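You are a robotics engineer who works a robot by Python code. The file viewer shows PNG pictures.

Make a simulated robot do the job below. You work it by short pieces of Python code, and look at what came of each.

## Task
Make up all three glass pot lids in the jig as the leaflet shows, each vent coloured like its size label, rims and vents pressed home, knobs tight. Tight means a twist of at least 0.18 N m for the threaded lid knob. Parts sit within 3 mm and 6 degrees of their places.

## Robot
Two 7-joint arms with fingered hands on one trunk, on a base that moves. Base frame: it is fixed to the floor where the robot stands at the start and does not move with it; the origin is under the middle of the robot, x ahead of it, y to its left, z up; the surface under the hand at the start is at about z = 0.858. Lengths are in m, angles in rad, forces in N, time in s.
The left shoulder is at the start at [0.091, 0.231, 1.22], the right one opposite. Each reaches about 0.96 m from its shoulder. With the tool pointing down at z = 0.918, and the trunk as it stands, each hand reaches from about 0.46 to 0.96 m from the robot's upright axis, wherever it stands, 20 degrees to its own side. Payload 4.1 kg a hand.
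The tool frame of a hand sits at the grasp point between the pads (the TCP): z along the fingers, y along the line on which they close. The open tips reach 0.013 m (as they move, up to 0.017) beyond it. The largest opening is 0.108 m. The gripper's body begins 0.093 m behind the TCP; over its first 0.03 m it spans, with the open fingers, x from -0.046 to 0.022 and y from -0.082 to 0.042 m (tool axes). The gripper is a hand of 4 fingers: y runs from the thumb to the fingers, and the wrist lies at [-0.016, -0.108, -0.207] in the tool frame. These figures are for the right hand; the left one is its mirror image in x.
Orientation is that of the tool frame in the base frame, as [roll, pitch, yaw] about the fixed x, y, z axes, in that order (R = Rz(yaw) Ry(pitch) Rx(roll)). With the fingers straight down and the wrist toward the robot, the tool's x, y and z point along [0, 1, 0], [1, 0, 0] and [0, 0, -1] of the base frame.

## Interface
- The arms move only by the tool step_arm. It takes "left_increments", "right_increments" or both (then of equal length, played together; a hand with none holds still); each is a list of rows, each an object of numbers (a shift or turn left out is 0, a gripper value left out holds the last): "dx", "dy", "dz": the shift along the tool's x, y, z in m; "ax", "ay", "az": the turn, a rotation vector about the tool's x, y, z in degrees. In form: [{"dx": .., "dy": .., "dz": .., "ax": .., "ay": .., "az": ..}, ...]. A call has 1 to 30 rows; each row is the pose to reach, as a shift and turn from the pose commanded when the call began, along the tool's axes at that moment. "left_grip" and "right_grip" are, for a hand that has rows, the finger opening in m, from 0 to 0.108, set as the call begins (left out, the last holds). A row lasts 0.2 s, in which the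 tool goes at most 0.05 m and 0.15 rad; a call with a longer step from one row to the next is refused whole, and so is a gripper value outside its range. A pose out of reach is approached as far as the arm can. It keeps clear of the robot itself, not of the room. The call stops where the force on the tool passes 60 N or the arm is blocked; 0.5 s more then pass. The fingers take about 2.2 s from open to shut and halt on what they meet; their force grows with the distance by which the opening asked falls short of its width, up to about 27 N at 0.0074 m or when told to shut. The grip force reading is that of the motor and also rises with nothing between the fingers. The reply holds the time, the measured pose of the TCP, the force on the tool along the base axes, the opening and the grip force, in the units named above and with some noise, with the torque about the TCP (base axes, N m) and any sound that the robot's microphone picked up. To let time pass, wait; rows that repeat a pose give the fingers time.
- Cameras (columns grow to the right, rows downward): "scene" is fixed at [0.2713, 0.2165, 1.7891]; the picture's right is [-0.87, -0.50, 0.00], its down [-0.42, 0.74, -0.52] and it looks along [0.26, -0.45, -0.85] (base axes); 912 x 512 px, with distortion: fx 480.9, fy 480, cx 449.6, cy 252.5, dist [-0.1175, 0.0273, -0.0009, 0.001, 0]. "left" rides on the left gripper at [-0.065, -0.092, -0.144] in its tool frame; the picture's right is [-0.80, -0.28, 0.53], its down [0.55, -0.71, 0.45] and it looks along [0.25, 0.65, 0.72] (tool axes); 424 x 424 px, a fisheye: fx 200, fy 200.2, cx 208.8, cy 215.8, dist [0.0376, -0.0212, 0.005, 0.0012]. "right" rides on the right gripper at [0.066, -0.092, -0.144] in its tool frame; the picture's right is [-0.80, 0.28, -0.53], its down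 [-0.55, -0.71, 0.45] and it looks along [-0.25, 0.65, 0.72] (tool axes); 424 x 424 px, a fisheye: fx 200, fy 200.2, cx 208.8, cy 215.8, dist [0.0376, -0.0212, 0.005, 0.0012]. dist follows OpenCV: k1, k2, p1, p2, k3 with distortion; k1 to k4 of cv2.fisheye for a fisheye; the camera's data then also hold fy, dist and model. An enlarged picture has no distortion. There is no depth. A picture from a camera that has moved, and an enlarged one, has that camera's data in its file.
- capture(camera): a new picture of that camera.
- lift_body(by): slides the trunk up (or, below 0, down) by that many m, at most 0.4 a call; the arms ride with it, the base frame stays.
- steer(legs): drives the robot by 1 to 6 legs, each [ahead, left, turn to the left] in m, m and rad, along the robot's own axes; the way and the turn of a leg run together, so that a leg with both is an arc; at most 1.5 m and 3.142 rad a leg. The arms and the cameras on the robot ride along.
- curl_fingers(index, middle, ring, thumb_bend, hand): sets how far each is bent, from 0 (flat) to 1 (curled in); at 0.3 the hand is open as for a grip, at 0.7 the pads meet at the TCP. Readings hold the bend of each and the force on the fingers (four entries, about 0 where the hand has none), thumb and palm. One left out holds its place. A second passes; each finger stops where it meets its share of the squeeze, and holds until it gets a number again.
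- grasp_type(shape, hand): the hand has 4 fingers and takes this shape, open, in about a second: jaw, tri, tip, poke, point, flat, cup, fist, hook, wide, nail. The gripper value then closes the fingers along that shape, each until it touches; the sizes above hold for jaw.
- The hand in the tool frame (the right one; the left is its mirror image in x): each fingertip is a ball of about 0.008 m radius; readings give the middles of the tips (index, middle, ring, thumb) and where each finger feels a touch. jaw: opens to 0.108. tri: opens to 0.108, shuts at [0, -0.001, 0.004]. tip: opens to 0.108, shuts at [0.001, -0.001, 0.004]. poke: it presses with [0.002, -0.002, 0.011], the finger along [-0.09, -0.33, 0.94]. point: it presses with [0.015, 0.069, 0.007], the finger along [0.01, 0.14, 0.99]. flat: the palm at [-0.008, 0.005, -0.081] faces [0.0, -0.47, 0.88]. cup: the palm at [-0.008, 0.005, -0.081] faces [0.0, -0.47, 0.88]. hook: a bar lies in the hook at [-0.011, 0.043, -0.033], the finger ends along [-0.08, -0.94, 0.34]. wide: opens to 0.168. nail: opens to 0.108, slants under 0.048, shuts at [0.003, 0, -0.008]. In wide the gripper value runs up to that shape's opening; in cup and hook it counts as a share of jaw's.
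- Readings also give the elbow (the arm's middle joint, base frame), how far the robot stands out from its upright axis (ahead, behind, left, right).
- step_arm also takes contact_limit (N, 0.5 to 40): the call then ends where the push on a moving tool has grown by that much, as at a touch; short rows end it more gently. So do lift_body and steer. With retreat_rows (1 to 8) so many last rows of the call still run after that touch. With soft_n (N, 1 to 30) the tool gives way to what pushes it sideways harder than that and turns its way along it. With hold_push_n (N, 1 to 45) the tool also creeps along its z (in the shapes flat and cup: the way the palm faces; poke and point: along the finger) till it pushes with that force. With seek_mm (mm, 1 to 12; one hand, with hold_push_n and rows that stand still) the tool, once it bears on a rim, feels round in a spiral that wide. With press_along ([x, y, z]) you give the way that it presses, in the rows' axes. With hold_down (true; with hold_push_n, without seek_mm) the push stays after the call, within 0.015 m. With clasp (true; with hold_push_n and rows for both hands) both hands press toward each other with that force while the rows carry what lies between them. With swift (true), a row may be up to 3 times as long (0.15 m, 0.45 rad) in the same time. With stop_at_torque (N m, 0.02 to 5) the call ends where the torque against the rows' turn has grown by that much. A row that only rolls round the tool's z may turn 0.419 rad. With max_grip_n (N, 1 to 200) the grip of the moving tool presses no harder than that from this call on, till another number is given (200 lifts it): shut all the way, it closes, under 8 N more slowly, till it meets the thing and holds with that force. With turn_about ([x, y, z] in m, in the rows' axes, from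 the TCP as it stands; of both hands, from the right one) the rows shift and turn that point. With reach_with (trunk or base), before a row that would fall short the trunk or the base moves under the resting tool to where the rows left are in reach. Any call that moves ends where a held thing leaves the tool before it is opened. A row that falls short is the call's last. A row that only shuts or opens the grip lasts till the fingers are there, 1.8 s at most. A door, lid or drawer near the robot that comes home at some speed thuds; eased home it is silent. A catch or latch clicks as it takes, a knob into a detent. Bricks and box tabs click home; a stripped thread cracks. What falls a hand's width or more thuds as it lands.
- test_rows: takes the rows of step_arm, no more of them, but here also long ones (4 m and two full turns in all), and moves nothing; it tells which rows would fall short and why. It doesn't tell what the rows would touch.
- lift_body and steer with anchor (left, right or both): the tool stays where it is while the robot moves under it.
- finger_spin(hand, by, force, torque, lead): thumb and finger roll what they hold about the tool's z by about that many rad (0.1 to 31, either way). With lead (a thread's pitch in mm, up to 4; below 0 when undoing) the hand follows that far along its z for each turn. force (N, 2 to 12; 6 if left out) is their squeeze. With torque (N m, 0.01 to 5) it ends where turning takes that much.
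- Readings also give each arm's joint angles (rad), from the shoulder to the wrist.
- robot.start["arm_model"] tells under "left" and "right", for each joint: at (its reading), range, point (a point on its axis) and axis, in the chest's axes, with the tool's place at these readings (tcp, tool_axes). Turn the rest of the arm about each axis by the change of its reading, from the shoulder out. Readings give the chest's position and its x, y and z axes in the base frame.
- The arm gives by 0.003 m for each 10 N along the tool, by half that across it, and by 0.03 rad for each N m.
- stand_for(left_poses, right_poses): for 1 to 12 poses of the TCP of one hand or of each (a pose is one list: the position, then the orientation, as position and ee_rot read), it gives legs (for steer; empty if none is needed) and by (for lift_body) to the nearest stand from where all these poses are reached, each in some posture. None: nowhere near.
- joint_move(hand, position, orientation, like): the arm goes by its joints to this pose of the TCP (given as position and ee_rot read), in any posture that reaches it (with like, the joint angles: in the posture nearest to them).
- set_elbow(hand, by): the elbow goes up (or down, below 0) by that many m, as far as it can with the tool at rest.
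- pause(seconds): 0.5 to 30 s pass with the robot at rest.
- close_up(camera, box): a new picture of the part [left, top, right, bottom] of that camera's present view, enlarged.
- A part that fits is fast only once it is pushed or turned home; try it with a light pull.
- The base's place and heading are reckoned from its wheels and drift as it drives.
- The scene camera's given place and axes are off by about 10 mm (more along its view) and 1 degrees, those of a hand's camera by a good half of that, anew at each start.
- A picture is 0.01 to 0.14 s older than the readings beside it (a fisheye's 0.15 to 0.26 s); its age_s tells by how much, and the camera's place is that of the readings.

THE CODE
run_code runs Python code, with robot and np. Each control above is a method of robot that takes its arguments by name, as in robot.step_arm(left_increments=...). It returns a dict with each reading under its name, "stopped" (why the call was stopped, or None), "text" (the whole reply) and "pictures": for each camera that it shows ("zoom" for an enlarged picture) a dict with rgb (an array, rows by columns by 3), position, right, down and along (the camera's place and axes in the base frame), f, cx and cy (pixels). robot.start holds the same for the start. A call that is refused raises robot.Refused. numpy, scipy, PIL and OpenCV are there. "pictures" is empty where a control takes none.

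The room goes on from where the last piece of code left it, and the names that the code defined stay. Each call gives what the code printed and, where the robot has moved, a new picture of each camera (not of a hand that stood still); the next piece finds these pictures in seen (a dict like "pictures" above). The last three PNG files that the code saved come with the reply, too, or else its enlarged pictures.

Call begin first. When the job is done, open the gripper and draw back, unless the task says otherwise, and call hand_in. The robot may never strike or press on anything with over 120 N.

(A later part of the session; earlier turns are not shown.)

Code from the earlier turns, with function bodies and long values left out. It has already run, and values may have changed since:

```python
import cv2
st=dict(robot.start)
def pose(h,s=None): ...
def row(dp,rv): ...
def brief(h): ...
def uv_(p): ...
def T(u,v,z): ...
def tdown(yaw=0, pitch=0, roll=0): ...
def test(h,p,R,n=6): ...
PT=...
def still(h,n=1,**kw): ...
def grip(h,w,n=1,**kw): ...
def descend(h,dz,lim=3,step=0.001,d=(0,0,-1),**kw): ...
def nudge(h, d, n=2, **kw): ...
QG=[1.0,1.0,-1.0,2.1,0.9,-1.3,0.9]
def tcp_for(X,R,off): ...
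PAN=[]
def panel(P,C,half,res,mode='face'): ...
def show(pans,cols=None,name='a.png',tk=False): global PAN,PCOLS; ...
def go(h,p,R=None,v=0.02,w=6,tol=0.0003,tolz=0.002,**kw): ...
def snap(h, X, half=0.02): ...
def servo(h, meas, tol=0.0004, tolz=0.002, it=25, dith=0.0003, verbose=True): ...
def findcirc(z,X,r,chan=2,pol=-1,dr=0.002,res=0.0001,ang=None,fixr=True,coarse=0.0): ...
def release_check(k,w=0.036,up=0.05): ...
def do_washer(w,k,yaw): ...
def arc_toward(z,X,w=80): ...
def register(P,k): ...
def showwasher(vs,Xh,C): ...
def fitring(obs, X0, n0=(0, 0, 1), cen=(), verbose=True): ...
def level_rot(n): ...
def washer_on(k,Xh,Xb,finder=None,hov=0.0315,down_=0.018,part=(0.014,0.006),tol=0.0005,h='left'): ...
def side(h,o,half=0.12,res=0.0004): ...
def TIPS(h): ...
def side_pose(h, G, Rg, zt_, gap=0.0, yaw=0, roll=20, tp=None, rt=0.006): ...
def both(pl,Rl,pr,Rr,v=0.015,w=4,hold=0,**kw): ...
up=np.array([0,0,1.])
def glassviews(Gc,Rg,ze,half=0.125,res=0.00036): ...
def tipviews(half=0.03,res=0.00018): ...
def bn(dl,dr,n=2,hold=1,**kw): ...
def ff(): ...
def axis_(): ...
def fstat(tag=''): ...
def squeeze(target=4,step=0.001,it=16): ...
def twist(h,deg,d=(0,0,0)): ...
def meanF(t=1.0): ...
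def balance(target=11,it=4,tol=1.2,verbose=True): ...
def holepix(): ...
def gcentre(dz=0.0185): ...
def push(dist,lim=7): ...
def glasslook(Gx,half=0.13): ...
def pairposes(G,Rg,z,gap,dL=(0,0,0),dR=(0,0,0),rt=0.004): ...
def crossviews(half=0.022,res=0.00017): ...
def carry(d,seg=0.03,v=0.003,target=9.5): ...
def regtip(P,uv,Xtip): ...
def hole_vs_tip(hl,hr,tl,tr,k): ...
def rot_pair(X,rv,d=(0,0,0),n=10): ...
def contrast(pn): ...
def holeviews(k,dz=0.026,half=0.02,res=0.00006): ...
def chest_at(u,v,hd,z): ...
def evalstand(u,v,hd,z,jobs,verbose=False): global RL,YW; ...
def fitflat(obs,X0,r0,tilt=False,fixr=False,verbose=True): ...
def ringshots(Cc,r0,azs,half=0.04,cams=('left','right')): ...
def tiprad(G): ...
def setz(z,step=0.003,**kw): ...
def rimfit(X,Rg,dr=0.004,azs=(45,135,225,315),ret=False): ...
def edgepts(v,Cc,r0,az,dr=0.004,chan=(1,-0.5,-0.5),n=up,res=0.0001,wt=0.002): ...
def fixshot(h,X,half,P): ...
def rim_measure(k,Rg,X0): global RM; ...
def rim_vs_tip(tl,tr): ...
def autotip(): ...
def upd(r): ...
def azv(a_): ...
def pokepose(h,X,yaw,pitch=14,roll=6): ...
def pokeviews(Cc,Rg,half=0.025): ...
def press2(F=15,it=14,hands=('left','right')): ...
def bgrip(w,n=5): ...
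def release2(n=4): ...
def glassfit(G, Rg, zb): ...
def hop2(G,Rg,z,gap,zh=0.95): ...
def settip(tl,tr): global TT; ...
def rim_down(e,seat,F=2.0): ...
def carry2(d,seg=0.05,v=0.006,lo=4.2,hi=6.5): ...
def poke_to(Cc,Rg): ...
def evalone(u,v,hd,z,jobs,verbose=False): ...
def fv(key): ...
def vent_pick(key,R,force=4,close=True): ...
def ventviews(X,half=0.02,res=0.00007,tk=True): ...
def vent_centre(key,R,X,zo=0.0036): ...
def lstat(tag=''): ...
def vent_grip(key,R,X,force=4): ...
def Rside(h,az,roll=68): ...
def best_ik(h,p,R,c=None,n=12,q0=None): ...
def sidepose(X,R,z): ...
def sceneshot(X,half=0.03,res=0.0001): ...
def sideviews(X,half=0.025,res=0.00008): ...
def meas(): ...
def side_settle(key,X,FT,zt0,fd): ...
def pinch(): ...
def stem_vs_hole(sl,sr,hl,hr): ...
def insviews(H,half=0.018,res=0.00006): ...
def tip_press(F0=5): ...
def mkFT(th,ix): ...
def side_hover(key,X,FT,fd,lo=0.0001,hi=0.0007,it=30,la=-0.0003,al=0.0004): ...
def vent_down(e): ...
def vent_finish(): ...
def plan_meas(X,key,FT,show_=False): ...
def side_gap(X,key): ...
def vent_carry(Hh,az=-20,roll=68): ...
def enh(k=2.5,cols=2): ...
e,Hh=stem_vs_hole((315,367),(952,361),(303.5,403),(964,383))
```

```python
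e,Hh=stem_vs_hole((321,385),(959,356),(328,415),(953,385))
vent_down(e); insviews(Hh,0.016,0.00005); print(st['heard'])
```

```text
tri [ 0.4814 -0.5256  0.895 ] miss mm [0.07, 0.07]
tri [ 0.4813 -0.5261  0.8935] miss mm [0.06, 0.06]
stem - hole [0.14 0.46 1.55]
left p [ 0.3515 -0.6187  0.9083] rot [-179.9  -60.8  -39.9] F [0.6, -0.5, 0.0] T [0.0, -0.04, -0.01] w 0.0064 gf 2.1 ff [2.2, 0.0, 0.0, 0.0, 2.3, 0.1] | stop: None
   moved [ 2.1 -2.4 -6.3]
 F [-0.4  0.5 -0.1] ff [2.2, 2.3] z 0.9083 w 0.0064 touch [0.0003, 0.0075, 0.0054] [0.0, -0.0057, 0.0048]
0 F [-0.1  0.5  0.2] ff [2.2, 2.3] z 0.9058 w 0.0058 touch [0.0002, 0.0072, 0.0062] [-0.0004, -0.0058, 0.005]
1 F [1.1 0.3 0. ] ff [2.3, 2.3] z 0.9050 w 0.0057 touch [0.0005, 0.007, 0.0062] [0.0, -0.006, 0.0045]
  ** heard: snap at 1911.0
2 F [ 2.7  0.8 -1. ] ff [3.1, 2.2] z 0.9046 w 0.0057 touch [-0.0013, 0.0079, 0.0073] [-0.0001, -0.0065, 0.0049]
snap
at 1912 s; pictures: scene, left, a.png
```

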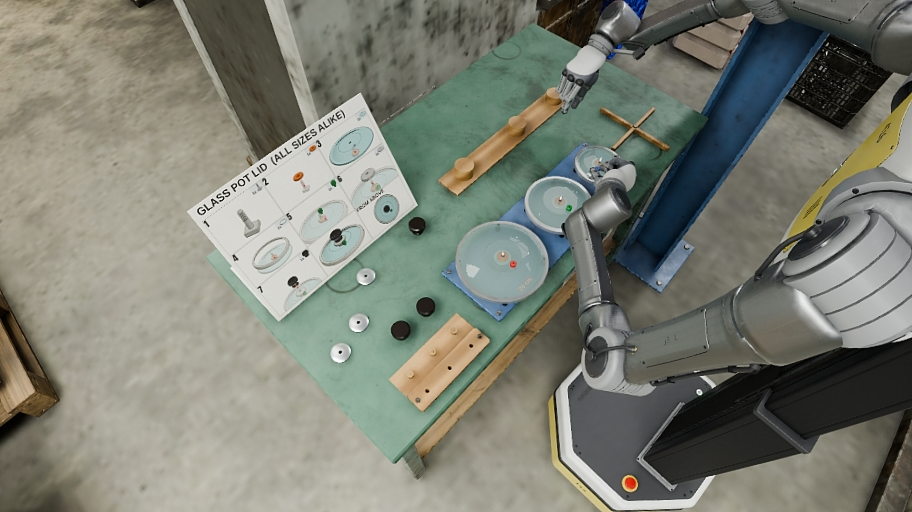

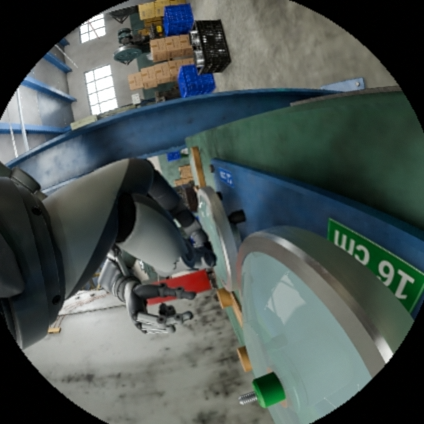

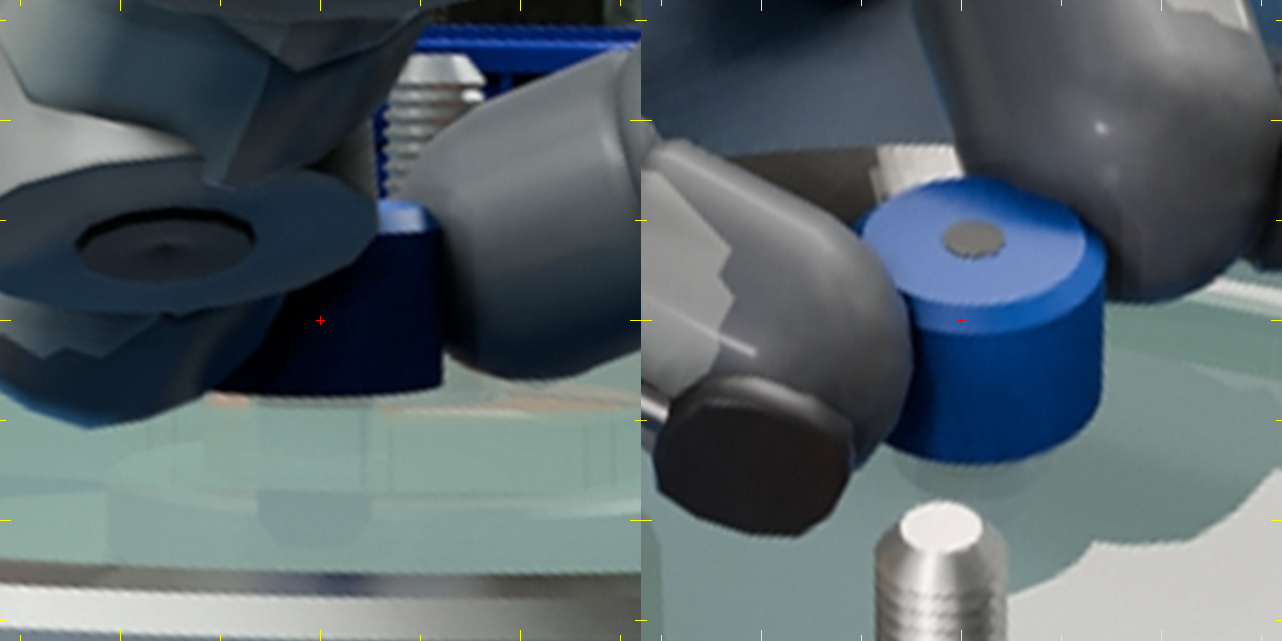

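```python
q=vent_finish(); insviews(Hh,0.016,0.00005); show(q+list(PAN),2,tk=True)
```

```text
left p [ 0.3504 -0.6158  0.9054] rot [-179.9  -60.8  -39.9] F [0.2, -0.9, 0.5] T [-0.04, -0.01, 0.01] w 0.0181 gf 0.0 ff [0.1, 0.1, 0.0, 0.0, 0.0, 0.0] | stop: None
left p [ 0.3494 -0.6164  0.924 ] rot [-179.9  -60.8  -39.9] F [0.5, 0.3, 0.0] T [-0.03, -0.01, 0.0] w 0.0037 gf 0.1 ff [0.0, 0.1, 0.0, 0.1, 0.0, 0.0] | stop: None
[-0.5  0.1 -0.2] [ 0.6 -0.1  1.8] [0.5 0.6 5.9]
at 1927 s; pictures: scene, left, a.png
```

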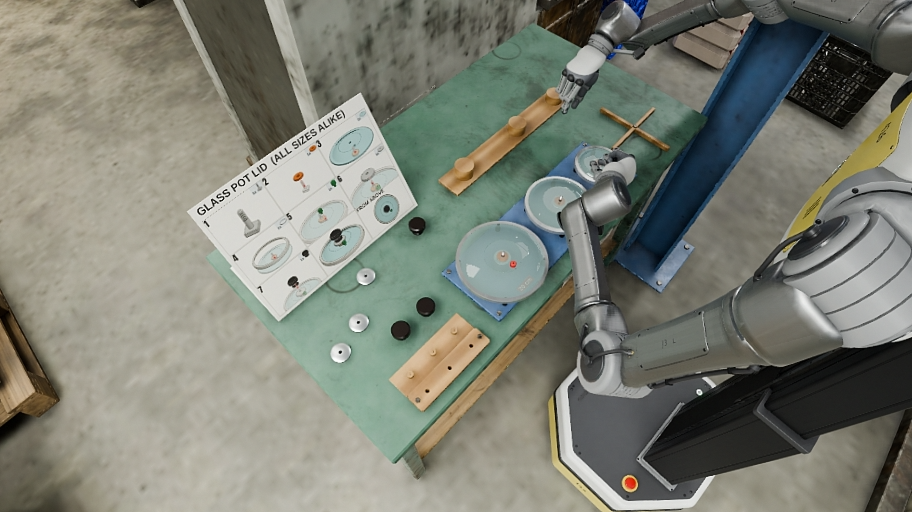

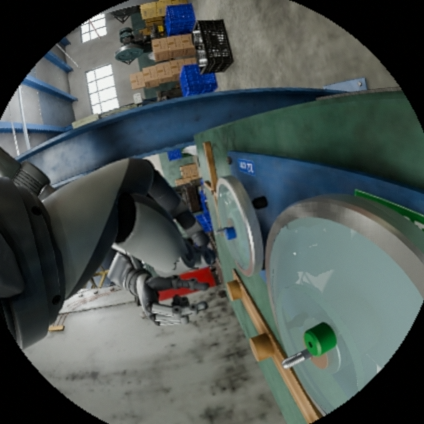

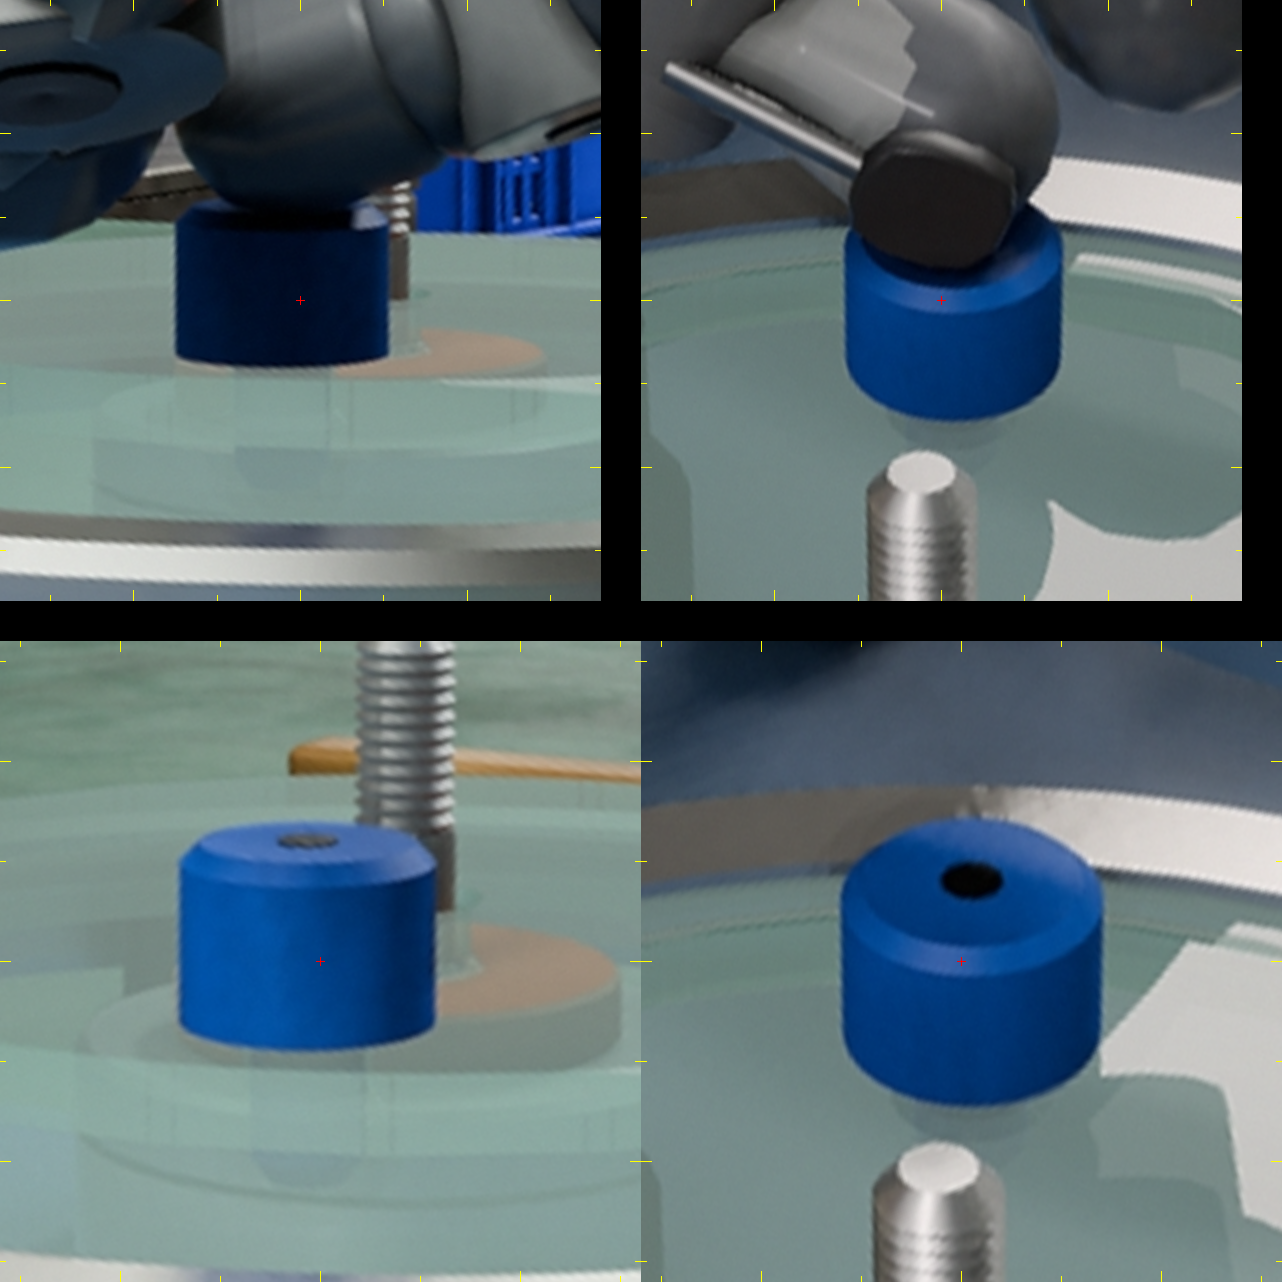

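```python
go('left',pose('left')[0]+[0,0,0.06],tol=0,v=0.04)
go('left',T(0.47,-0.10,1.0),Rside('left',-35,50),tol=0,v=0.08,w=10); print(st['left_joint angles'])
for yaw in (-70,-45,-20,0):
    test('left',T(0.58,0.10,0.98),tdown(yaw))
print(QG, {k_:uv_(v_) for k_,v_ in PT.items()})
```

```text
Traceback (most recent call last):
  File "code230", line 2, in <module>
    go('left',T(0.47,-0.10,1.0),Rside('left',-35,50),tol=0,v=0.08,w=10); print(st['left_joint angles'])
    ~~^^^^^^^^^^^^^^^^^^^^^^^^^^^^^^^^^^^^^^^^^^^^^^^^^^^^^^^^^^^^^^^^^
  File "code56", line 16, in go
    r=move(h,p,R,v=v,w=w,quiet=True,**kw)
  File "code4", line 40, in move
    r=upd(robot.step_arm(**a,**kw))
          ~~~~~~~~~~~~~~^^^^^^^^^^
Refused: row 1 steps farther than a row can; nothing moved
at 1928 s; pictures: scene, left
```

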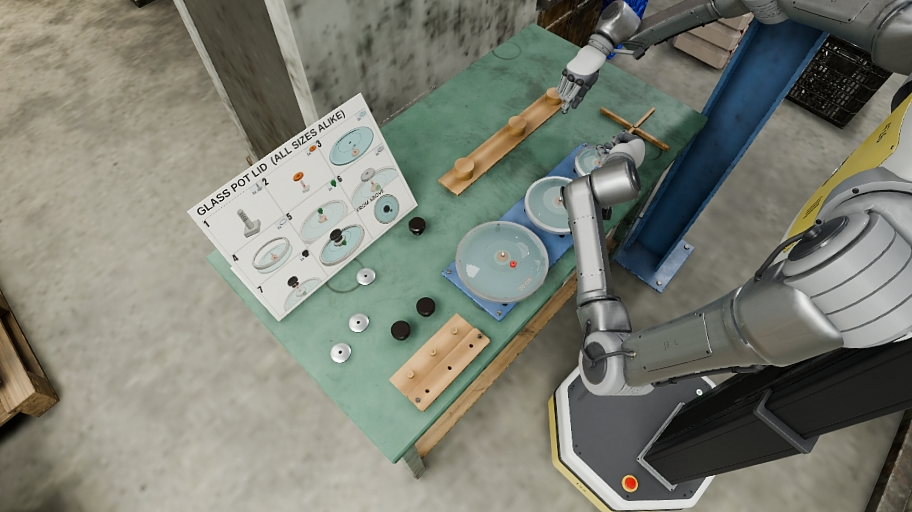

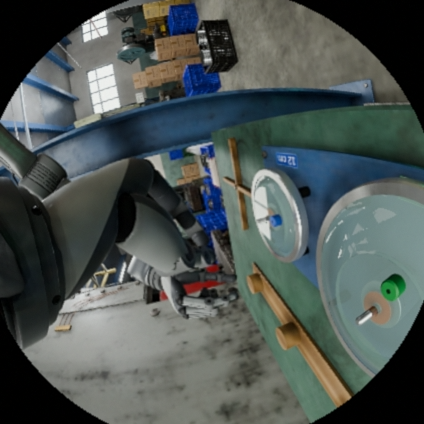

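```python
go('left',T(0.47,-0.10,1.0),Rside('left',-20,35),tol=0,v=0.035,w=6); print(st['left_joint angles'])
for yaw in (-70,-45,-20,0):
    test('left',T(0.58,0.10,0.98),tdown(yaw))
print(QG, {k_:uv_(v_) for k_,v_ in PT.items()})
```

```text
[0.002, 0.918, -0.237, 1.766, -1.489, 1.04, 1.127]
[0.58 0.1  0.98] every row is in reach | q [ 0.41  0.97 -0.3   0.95 -1.43  1.33  1.58] 0.0 elb [0.23 0.17 1.22]
[0.58 0.1  0.98] every row is in reach | q [ 0.26  1.01 -0.23  1.18 -1.53  1.05  2.07] 0.0 elb [0.18 0.19 1.22]
[0.58 0.1  0.98] every row is in reach | q [ 0.14  0.89  0.02  1.38 -1.97  1.02  2.65] 0.0 elb [0.15 0.17 1.18]
[0.58 0.1  0.98] every row is in reach | q [ 0.44  1.37 -1.06  1.81  0.51 -0.59  1.17] 0.0001 elb [0.19 0.23 1.34]
[1.0, 1.0, -1.0, 2.1, 0.9, -1.3, 0.9] {'screw1': array([0.6799, 0.1537, 0.8984]), 'cap2': array([0.6273, 0.1322, 0.8573]), 'knobB': array([0.5422, 0.015 , 0.8809]), 'w1': array([0.4664, 0.0109, 0.8646]), 'vb': array([0.4165, 0.0079, 0.8699]), 'P20': array([ 0.4959, -0.1762,  0.8943]), 'w2': array([0.4668, 0.0751, 0.8646]), 'w3': array([0.4672, 0.1391, 0.8646]), 'rims': array([ 0.5002, -0.7601,  0.8767]), 'g20': array([ 0.7339, -0.3168,  0.8962]), 'g16': array([ 0.7334, -0.5287,  0.8733]), 'g12': array([ 0.7329, -0.6975,  0.8736]), 'vr': array([0.4171, 0.135 , 0.8699]), 'vg': array([0.4169, 0.0713, 0.8699])}
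at 1931 s; pictures: scene, left
```

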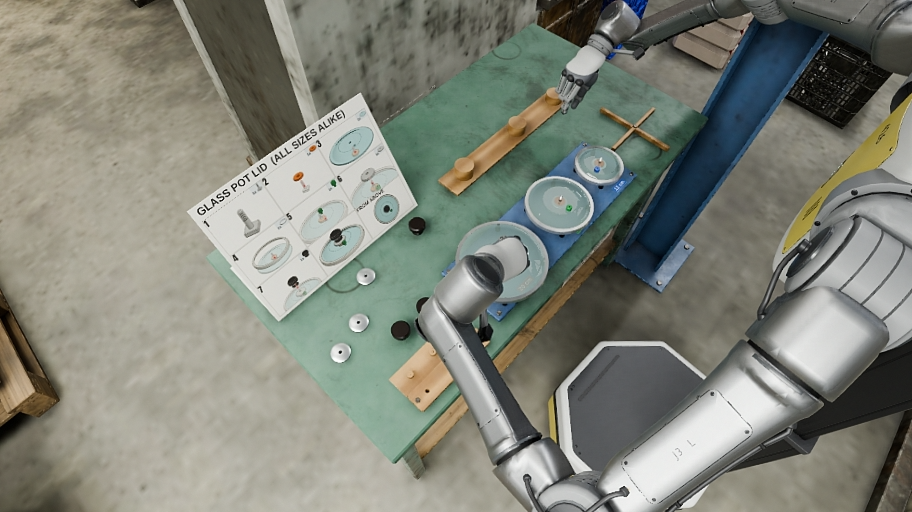

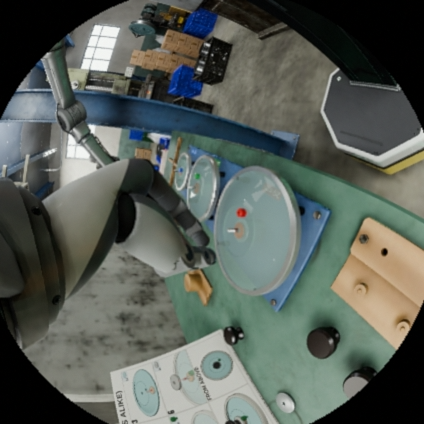

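```python
go('left',T(0.58,0.08,0.96),tdown(-50),tol=0,v=0.03,w=6); print(st['left_joint angles'])
upd(robot.grasp_type(shape='nail',hand='left')); grip('left',0.048,4); print(st['left_fingertips'])
z1=robot.close_up(camera='scene',box=[250,150,420,320])['pictures']['zoom']['rgb']
v=snap('left',PT['cap2'],0.04)
from PIL import Image
Image.fromarray(z1).save('b.png')
v2=snap('left',pose('left')[0],0.05)
show([panel(v,PT['cap2'],0.035,0.00011),panel(v2,pose('left')[0],0.05,0.00016)],2,tk=True)
```

```text
[0.265, 0.984, -0.264, 1.173, -1.513, 1.052, 1.993]
left p [ 0.5811 -0.051   0.963 ] rot [-179.8   -0.2   27.5] F [-1.4, 0.7, 0.1] T [0.02, 0.02, 0.0] w 0.0485 gf 0.0 ff [0.0, 0.1, 0.0, 0.0, 0.0, 0.1] | stop: None
[[-0.0004, 0.032, -0.0076], [0.009, -0.0028, -0.0509], [0.0264, -0.0069, -0.0598], [0.0021, -0.0323, -0.0093]]
at 1939 s; pictures: scene, left, b.png, a.png
```

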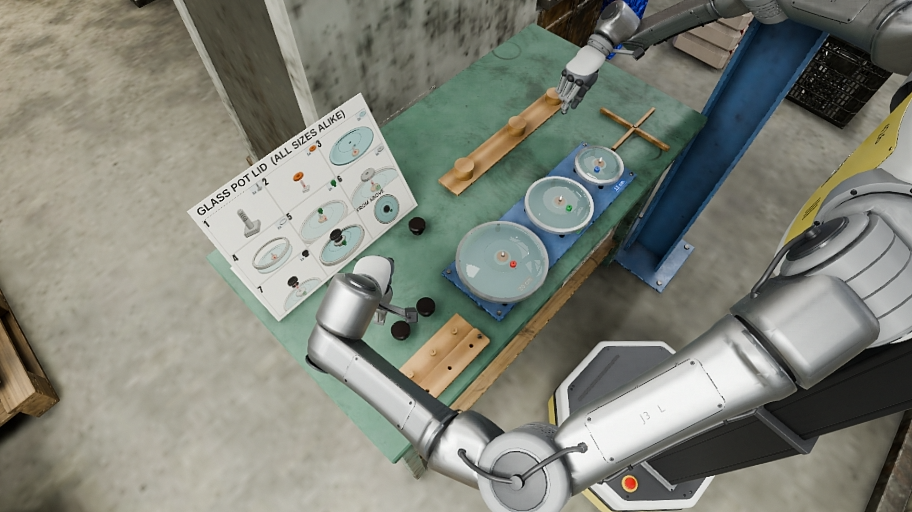

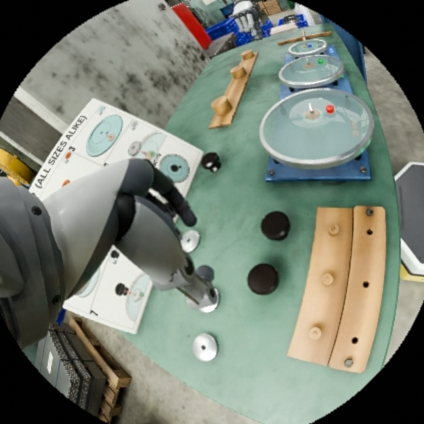

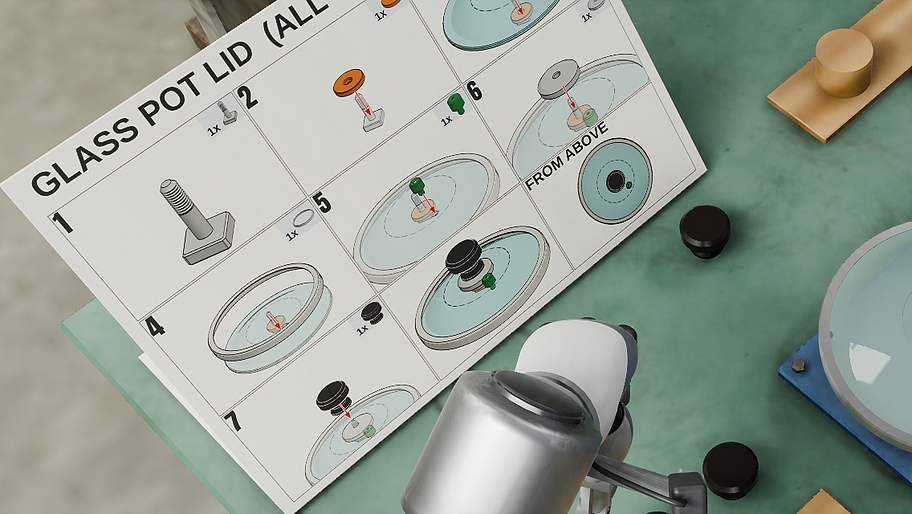

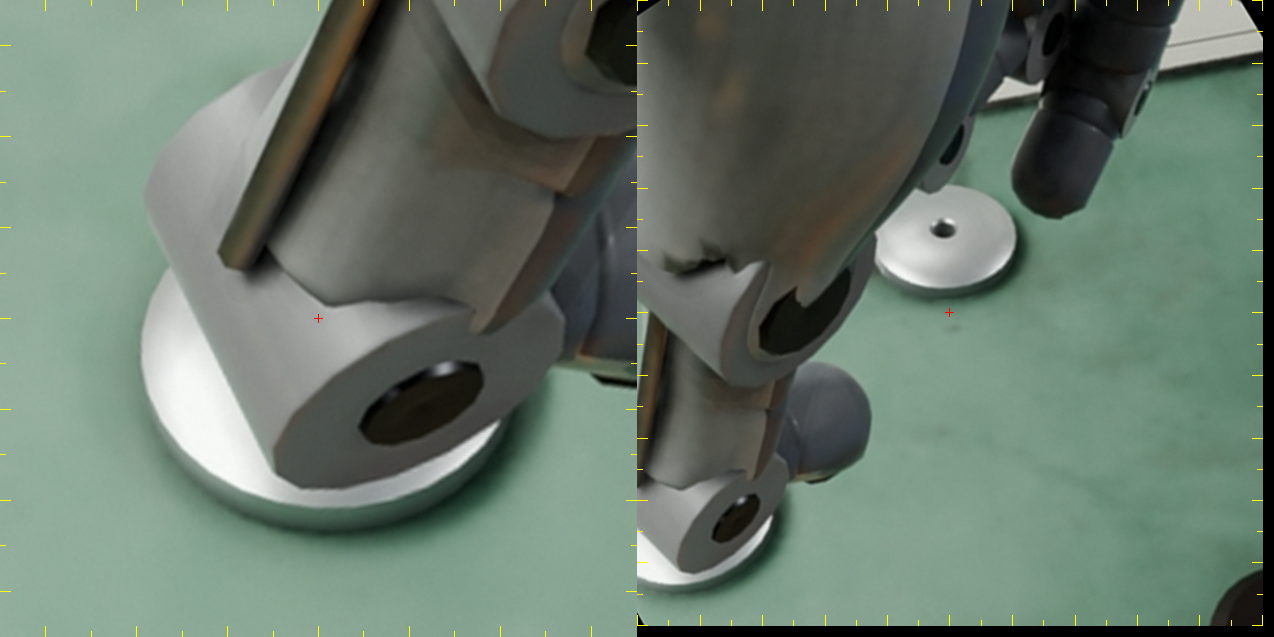

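```python
pans=[]
for s in ('nail','tip','tri'):
    if s!='nail': upd(robot.grasp_type(shape=s,hand='left'))
    for w in (0.054,0.040):
        still('left',3,grip=w,max_grip_n=20); upd(robot.pause(seconds=0.5)); print(s,w,st['left_gripper_width'],st['left_fingertips'])
    X=pose('left')[0]; pans.append(panel(snap('left',X,0.045),X,0.045,0.0002))
show(pans,3,tk=True)
```

```text
nail 0.054 0.054 [[-0.0005, 0.0357, -0.0047], [0.009, -0.0028, -0.0509], [0.0264, -0.0069, -0.0598], [0.0018, -0.0355, -0.0062]]
nail 0.04 0.0391 [[-0.0003, 0.0272, -0.007], [0.0089, -0.0031, -0.0495], [0.0264, -0.0069, -0.0598], [0.0008, -0.0283, -0.0094]]
tip 0.054 0.0535 [[0.0002, 0.0349, 0.0045], [0.0092, -0.0034, -0.0509], [0.0271, -0.0073, -0.0588], [0.0028, -0.035, 0.0027]]
tip 0.04 0.0397 [[0.0004, 0.0276, 0.0037], [0.0092, -0.0034, -0.0509], [0.0273, -0.0085, -0.0602], [0.0025, -0.0274, 0.0028]]
tri 0.054 0.0544 [[-0.0084, 0.036, 0.005], [0.01, 0.035, 0.0035], [0.0273, -0.0085, -0.0602], [0.0025, -0.0346, 0.0033]]
tri 0.04 0.041 [[-0.0088, 0.0277, 0.004], [0.0102, 0.0281, 0.0045], [0.0268, -0.0082, -0.0592], [0.002, -0.028, 0.0031]]
at 1955 s; pictures: scene, left, a.png
```

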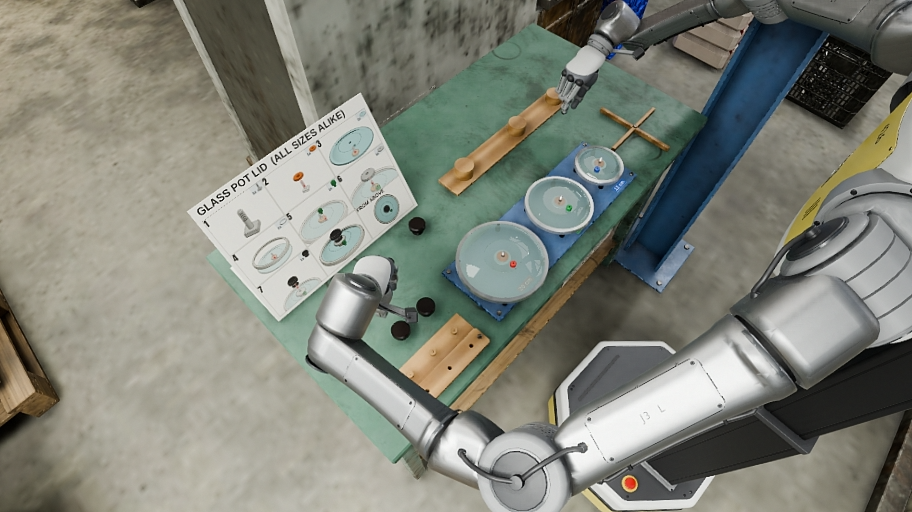

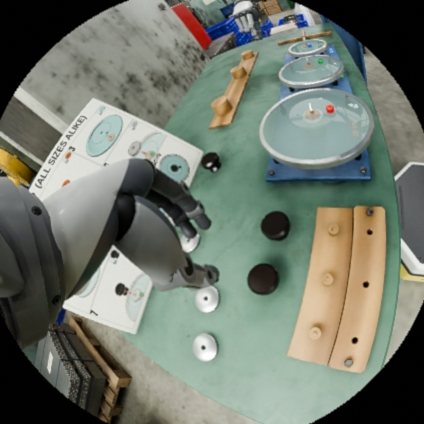

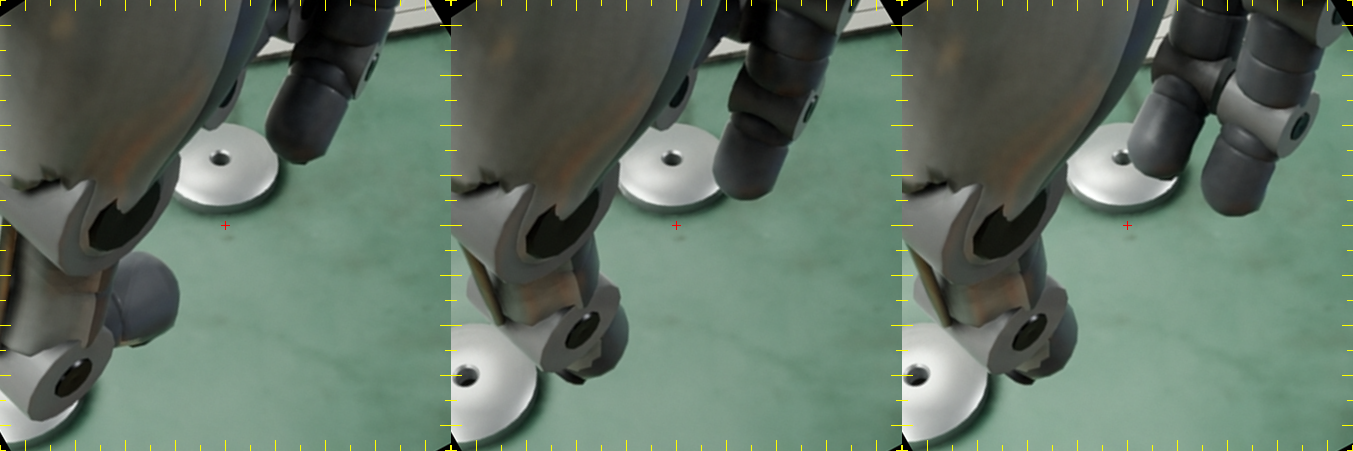

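```python
Rc=tdown(-35,1.0); Xc=PT['cap2'].copy(); Xc[2]=0.855
OFFC=np.array([0.001,0.0,0.007])
still('left',2,grip=0.056)
go('left',tcp_for(Xc,Rc,OFFC)+[0,0,0.022],Rc,tol=0,v=0.02); print(st['left_joint angles'])
def fcap(z,X,coarse=0.004): return findcirc(z,X,0.021,[0.6,-0.2,0.6],-1,dr=0.0015,res=0.0001,fixr=False,coarse=coarse)
z=snap('left',Xc,0.04); X1,r1,q1=fcap(z,Xc); print(uv_(X1),r1,q1)
pn=panel(z,X1,0.035,0.00011,'top'); cv2.circle(pn['im'],(pn['n']//2,pn['n']//2),int(r1/0.00011),(255,0,0),1)
show([pn,panel(z,X1,0.035,0.00011)],2,tk=True)
```

```text
[0.387, 0.827, -0.257, 0.724, -1.491, 0.911, 1.848]
[0.6251 0.1301 0.855 ] 0.020924293451436104 0.925
at 1958 s; pictures: scene, left, a.png
```

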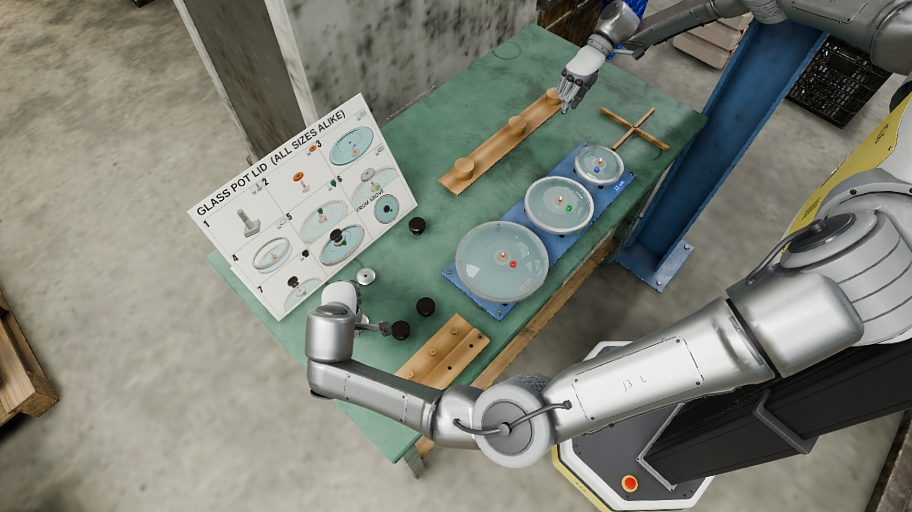

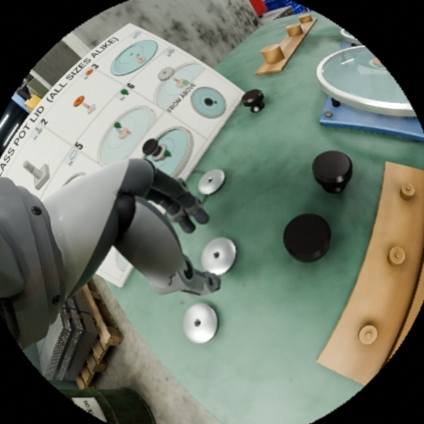

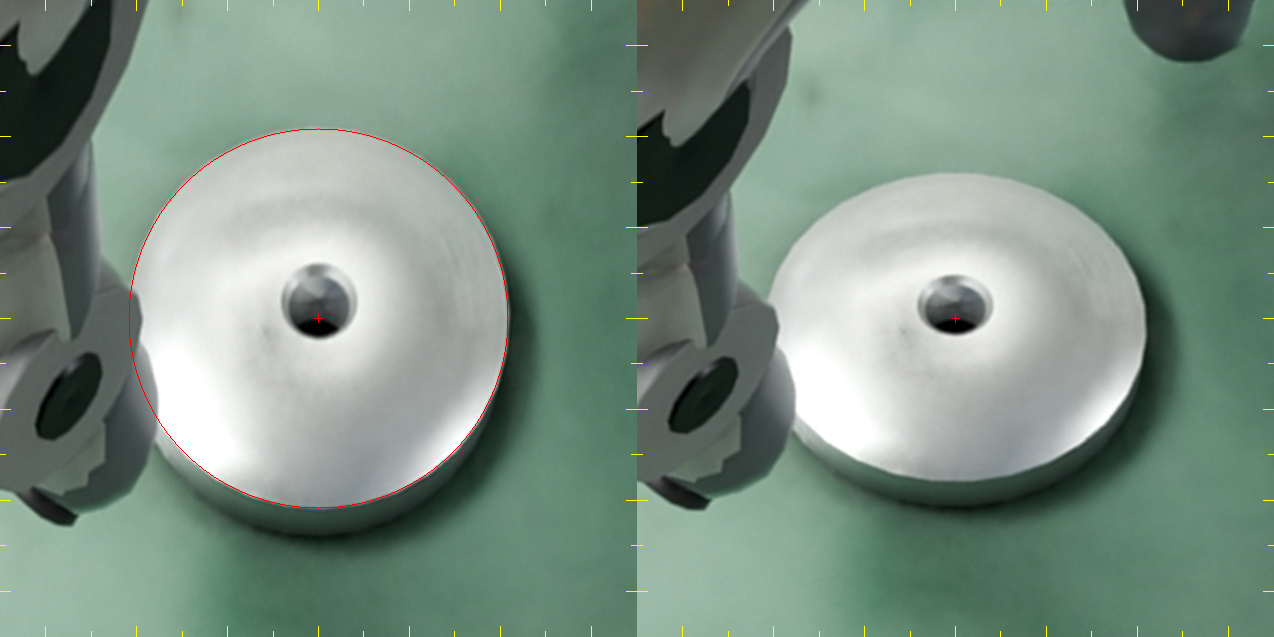

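```python
Xc=X1
def capmeas():
    global Xc,ZC
    ZC=z=snap('left',Xc,0.035); Xc,r1,q1=fcap(z,Xc,0.002); n=tcp_for(Xc,z['R'],OFFC)-z['tcp']; n[2]=0.8660-z['tcp'][2]; return n
go('left',np.r_[tcp_for(Xc,Rc,OFFC)[:2],0.8660],Rc,tol=0,v=0.008,contact_limit=3)
servo('left',capmeas,tol=0.0007,tolz=0.001,it=10)
r=descend('left',0.005,1.5,step=0.001); print(st['left_fingertips'],st.get('left_touches'), [k_ for k_ in st if k_.startswith('left')])
z=snap('left',Xc,0.045); show([panel(z,Xc,0.045,0.00014,'top'),panel(z,Xc,0.045,0.00014)],2,tk=True)
```

```text
servo 2 [[1.5, 0.8, -0.3], [0.1, 0.3, 0.2]] ... [[1.5, 0.8, -0.3], [0.1, 0.3, 0.2]]
left p [ 0.6387 -0.0104  0.8637] rot [178.9  -0.2  42.5] F [-0.4, -0.2, 0.6] T [0.0, 0.01, 0.02] w 0.055 gf 0.1 ff [0.0, 0.0, 0.0, 0.0, 0.4, 0.1] | stop: stopped in row 5 (left hand): the force on the tool changed by as much as was asked; the commanded pose now lies on the row's line, as far along as the tool got
   moved [ 0.2  2.  -3.4]
[[-0.0102, 0.0358, 0.0037], [0.0097, 0.0353, 0.0036], [0.0268, -0.0082, -0.0592], [0.0031, -0.0359, 0.0026]] None ['left_position', 'left_ee_rot', 'left_ft_force', 'left_wrist_torque', 'left_gripper_width', 'left_gripper_force', 'left_shape', 'left_bend', 'left_finger forces', 'left_fingertips', 'left_joint angles', 'left_elbow', 'left_mean force', "left joints allow a turn about the tool's z of", 'left_touch']
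at 1963 s; pictures: scene, left, a.png
```

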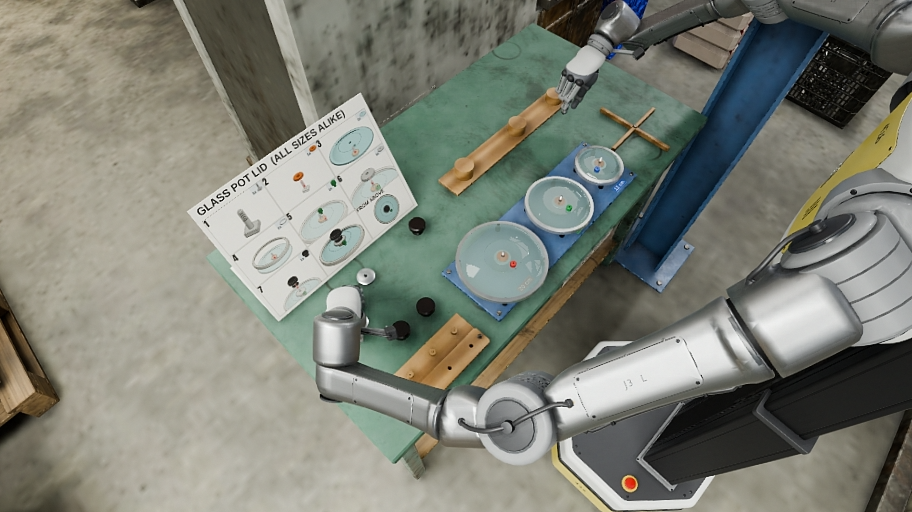

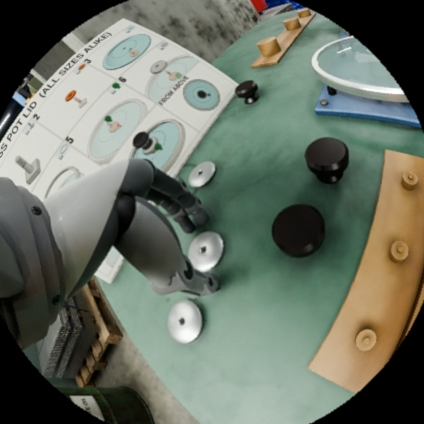

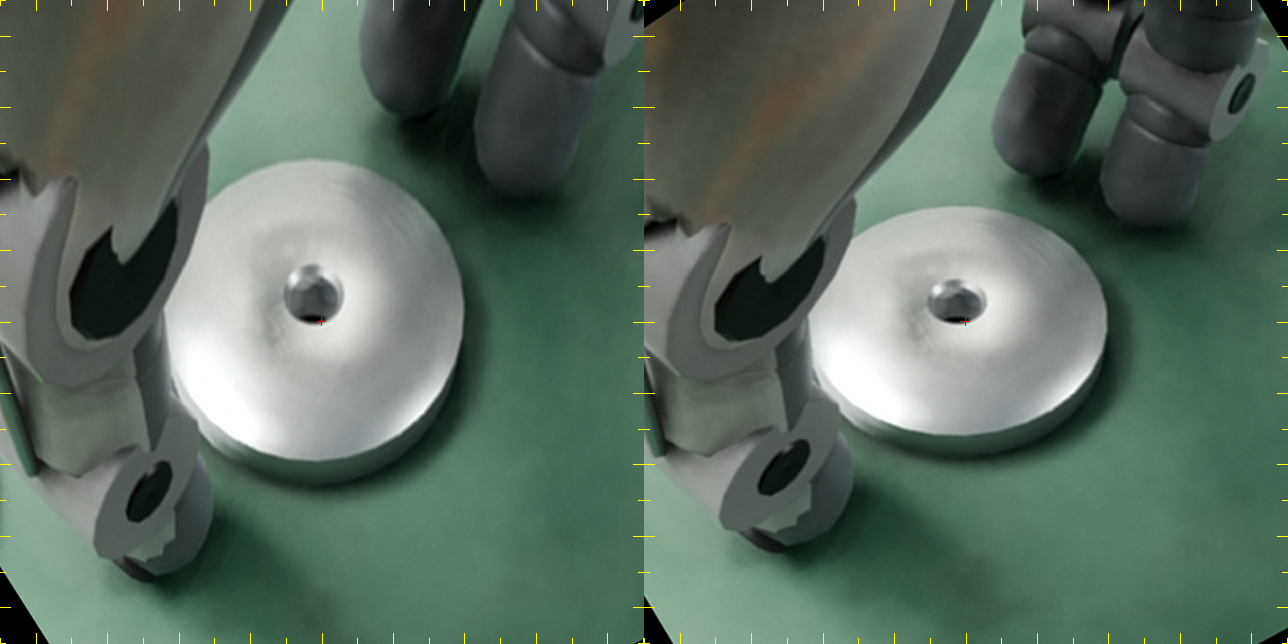

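```python
print(st['left_touch'])
p,R=pose('left'); Rc=tdown(-35,-0.2)
upd(robot.step_arm(left_increments=[row([0,0,-0.0004],[0.6,0,0]),row([0,0,-0.0004],[1.1,0,0])])); brief('left'); print(st['left_touch'])
grip('left',0.0,3,max_grip_n=4); print(st['left_fingertips'],st['left_touch']); upd(robot.pause(seconds=0.6)); brief('left'); print(st['left_fingertips'],st['left_touch'])
z=snap('left',Xc,0.045); show([panel(z,Xc,0.045,0.00014,'top'),panel(z,Xc,0.045,0.00014)],2,tk=True)
```

```text
[None, None, None, [-0.0001, -0.0412, 0.0113]]
left p [ 0.6384 -0.0103  0.8631] rot [-180.     0.1   42.3] F [1.3, 0.2, 0.6] T [0.03, 0.01, -0.01] w 0.055 gf 0.1 ff [0.0, 0.0, 0.0, 0.0, 0.1, 0.1] | stop: None
[None, None, None, [-0.0001, -0.0412, 0.0113]]
left p [ 0.6378 -0.0095  0.865 ] rot [-180.     0.    42.3] F [0.7, 0.0, 2.3] T [-0.06, 0.01, -0.04] w 0.0313 gf 3.0 ff [1.6, 0.7, 0.0, 0.0, 1.9, 0.0] | stop: None
[[-0.0103, 0.0193, 0.0037], [0.0096, 0.021, 0.0026], [0.0261, -0.0077, -0.0631], [0.0026, -0.0251, 0.0019]] [[-0.0095, 0.0163, 0.0095], [0.0084, 0.0168, 0.0103], None, [0.0008, -0.0214, 0.008]]
left p [ 0.6381 -0.011   0.8654] rot [-180.     0.    42.3] F [-0.3, 0.1, 3.1] T [0.01, 0.05, 0.03] w 0.0276 gf 3.9 ff [1.1, 1.6, 0.1, 0.0, 3.5, 0.1] | stop: None
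[[-0.0095, 0.018, 0.0035], [0.0099, 0.0191, 0.0039], [0.0268, -0.0062, -0.0659], [0.0021, -0.0251, 0.0026]] [[-0.0087, 0.0147, 0.008], [0.0075, 0.017, 0.0112], None, [0.0003, -0.0212, 0.0084]]
at 1967 s; pictures: scene, left, a.png
```

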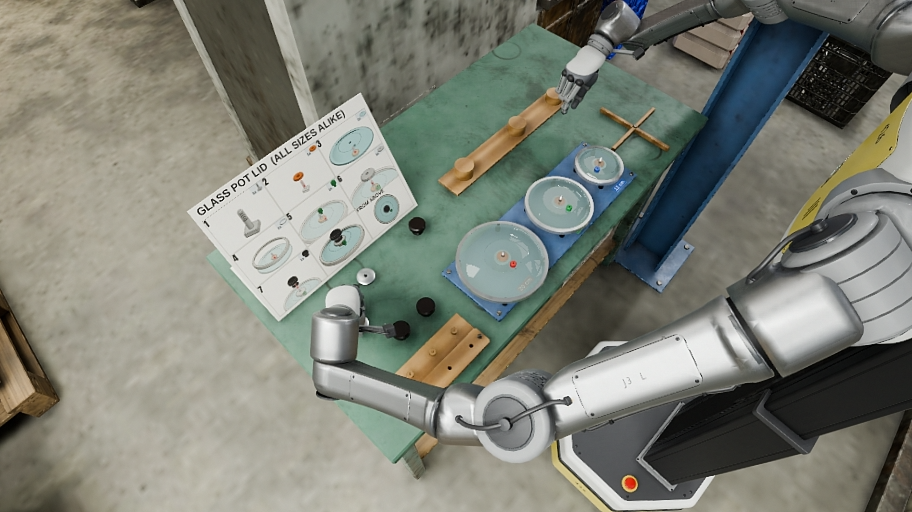

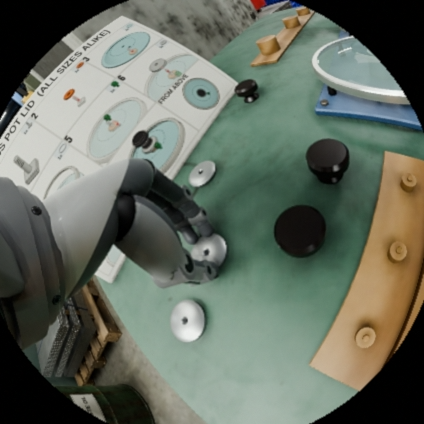

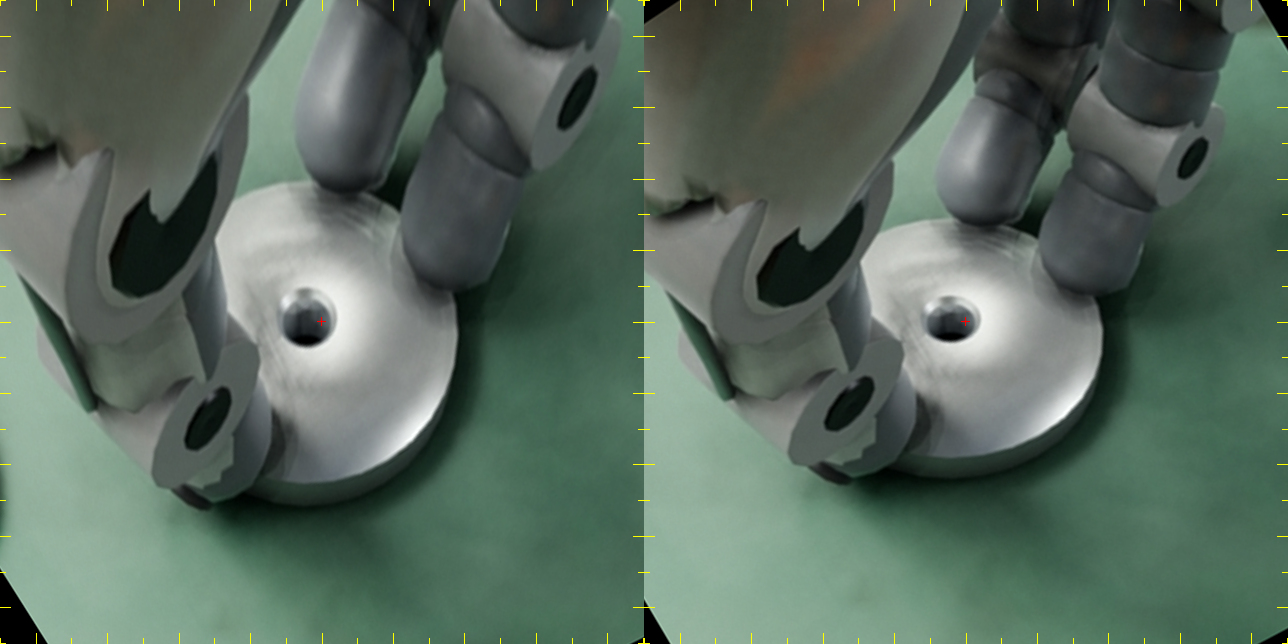

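```python
grip('left',0.05,2); nudge('left',[0,0,0.02],4); upd(robot.grasp_type(shape='nail',hand='left')); still('left',3,grip=0.048,max_grip_n=5); upd(robot.pause(seconds=0.5)); print(st['left_fingertips'])
Rc=tdown(-35,1.0); OFFC=np.array([0.0005,0.0,0.0])
z=snap('left',Xc,0.04); Xc,r1,q1=fcap(z,Xc,0.005); print(uv_(Xc),r1,q1)
ZH=0.858
def capmeas():
    global Xc,ZC
    ZC=z=snap('left',Xc,0.035); Xc,r1,q1=fcap(z,Xc,0.002); n=tcp_for(Xc,z['R'],OFFC)-z['tcp']; n[2]=ZH-z['tcp'][2]; return n
go('left',np.r_[tcp_for(Xc,Rc,OFFC)[:2],ZH+0.004],Rc,tol=0,v=0.008,contact_limit=3)
servo('left',capmeas,tol=0.0007,tolz=0.001,it=10)
r=descend('left',0.007,2,step=0.001); print(st['left_fingertips'],st['left_touch'])
z=snap('left',Xc,0.045); show([panel(z,Xc,0.045,0.00014,'top'),panel(z,Xc,0.045,0.00014)],2,tk=True)
```

```text
left p [ 0.6385 -0.0101  0.8648] rot [-180.     0.1   42.3] F [0.3, 0.7, -0.2] T [0.01, 0.0, -0.01] w 0.051 gf 0.1 ff [0.0, 0.0, 0.1, 0.0, 0.1, 0.0] | stop: None
[[0.0, 0.0315, -0.0083], [0.0088, -0.0041, -0.0514], [0.0267, -0.0078, -0.059], [0.0026, -0.032, -0.0089]]
[0.622  0.1329 0.855 ] 0.020916431337521545 0.8416666666666667
servo 6 [[-0.1, -0.0, -6.3], [1.4, -0.2, 0.3]] ... [[1.7, -0.4, -0.0], [0.4, -0.5, 0.1]]
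left p [ 0.6361 -0.0078  0.8509] rot [178.9   0.1  42.3] F [0.0, 0.0, 0.6] T [-0.01, 0.0, 0.0] w 0.0477 gf 0.0 ff [0.0, 0.1, 0.0, 0.0, 0.1, 0.0] | stop: stopped in row 7 (left hand): the force on the tool changed by as much as was asked; the commanded pose now lies on the row's line, as far along as the tool got
   moved [ 0.6 -0.1 -6.5]
[[0.0, 0.0315, -0.0083], [0.0088, -0.0041, -0.0514], [0.0267, -0.0078, -0.059], [0.0016, -0.0327, -0.0096]] [[-0.0088, 0.0134, 0.0087], [0.0067, 0.0176, 0.0104], None, [0.0012, -0.0208, 0.0084]]
at 1985 s; pictures: scene, left, a.png
```

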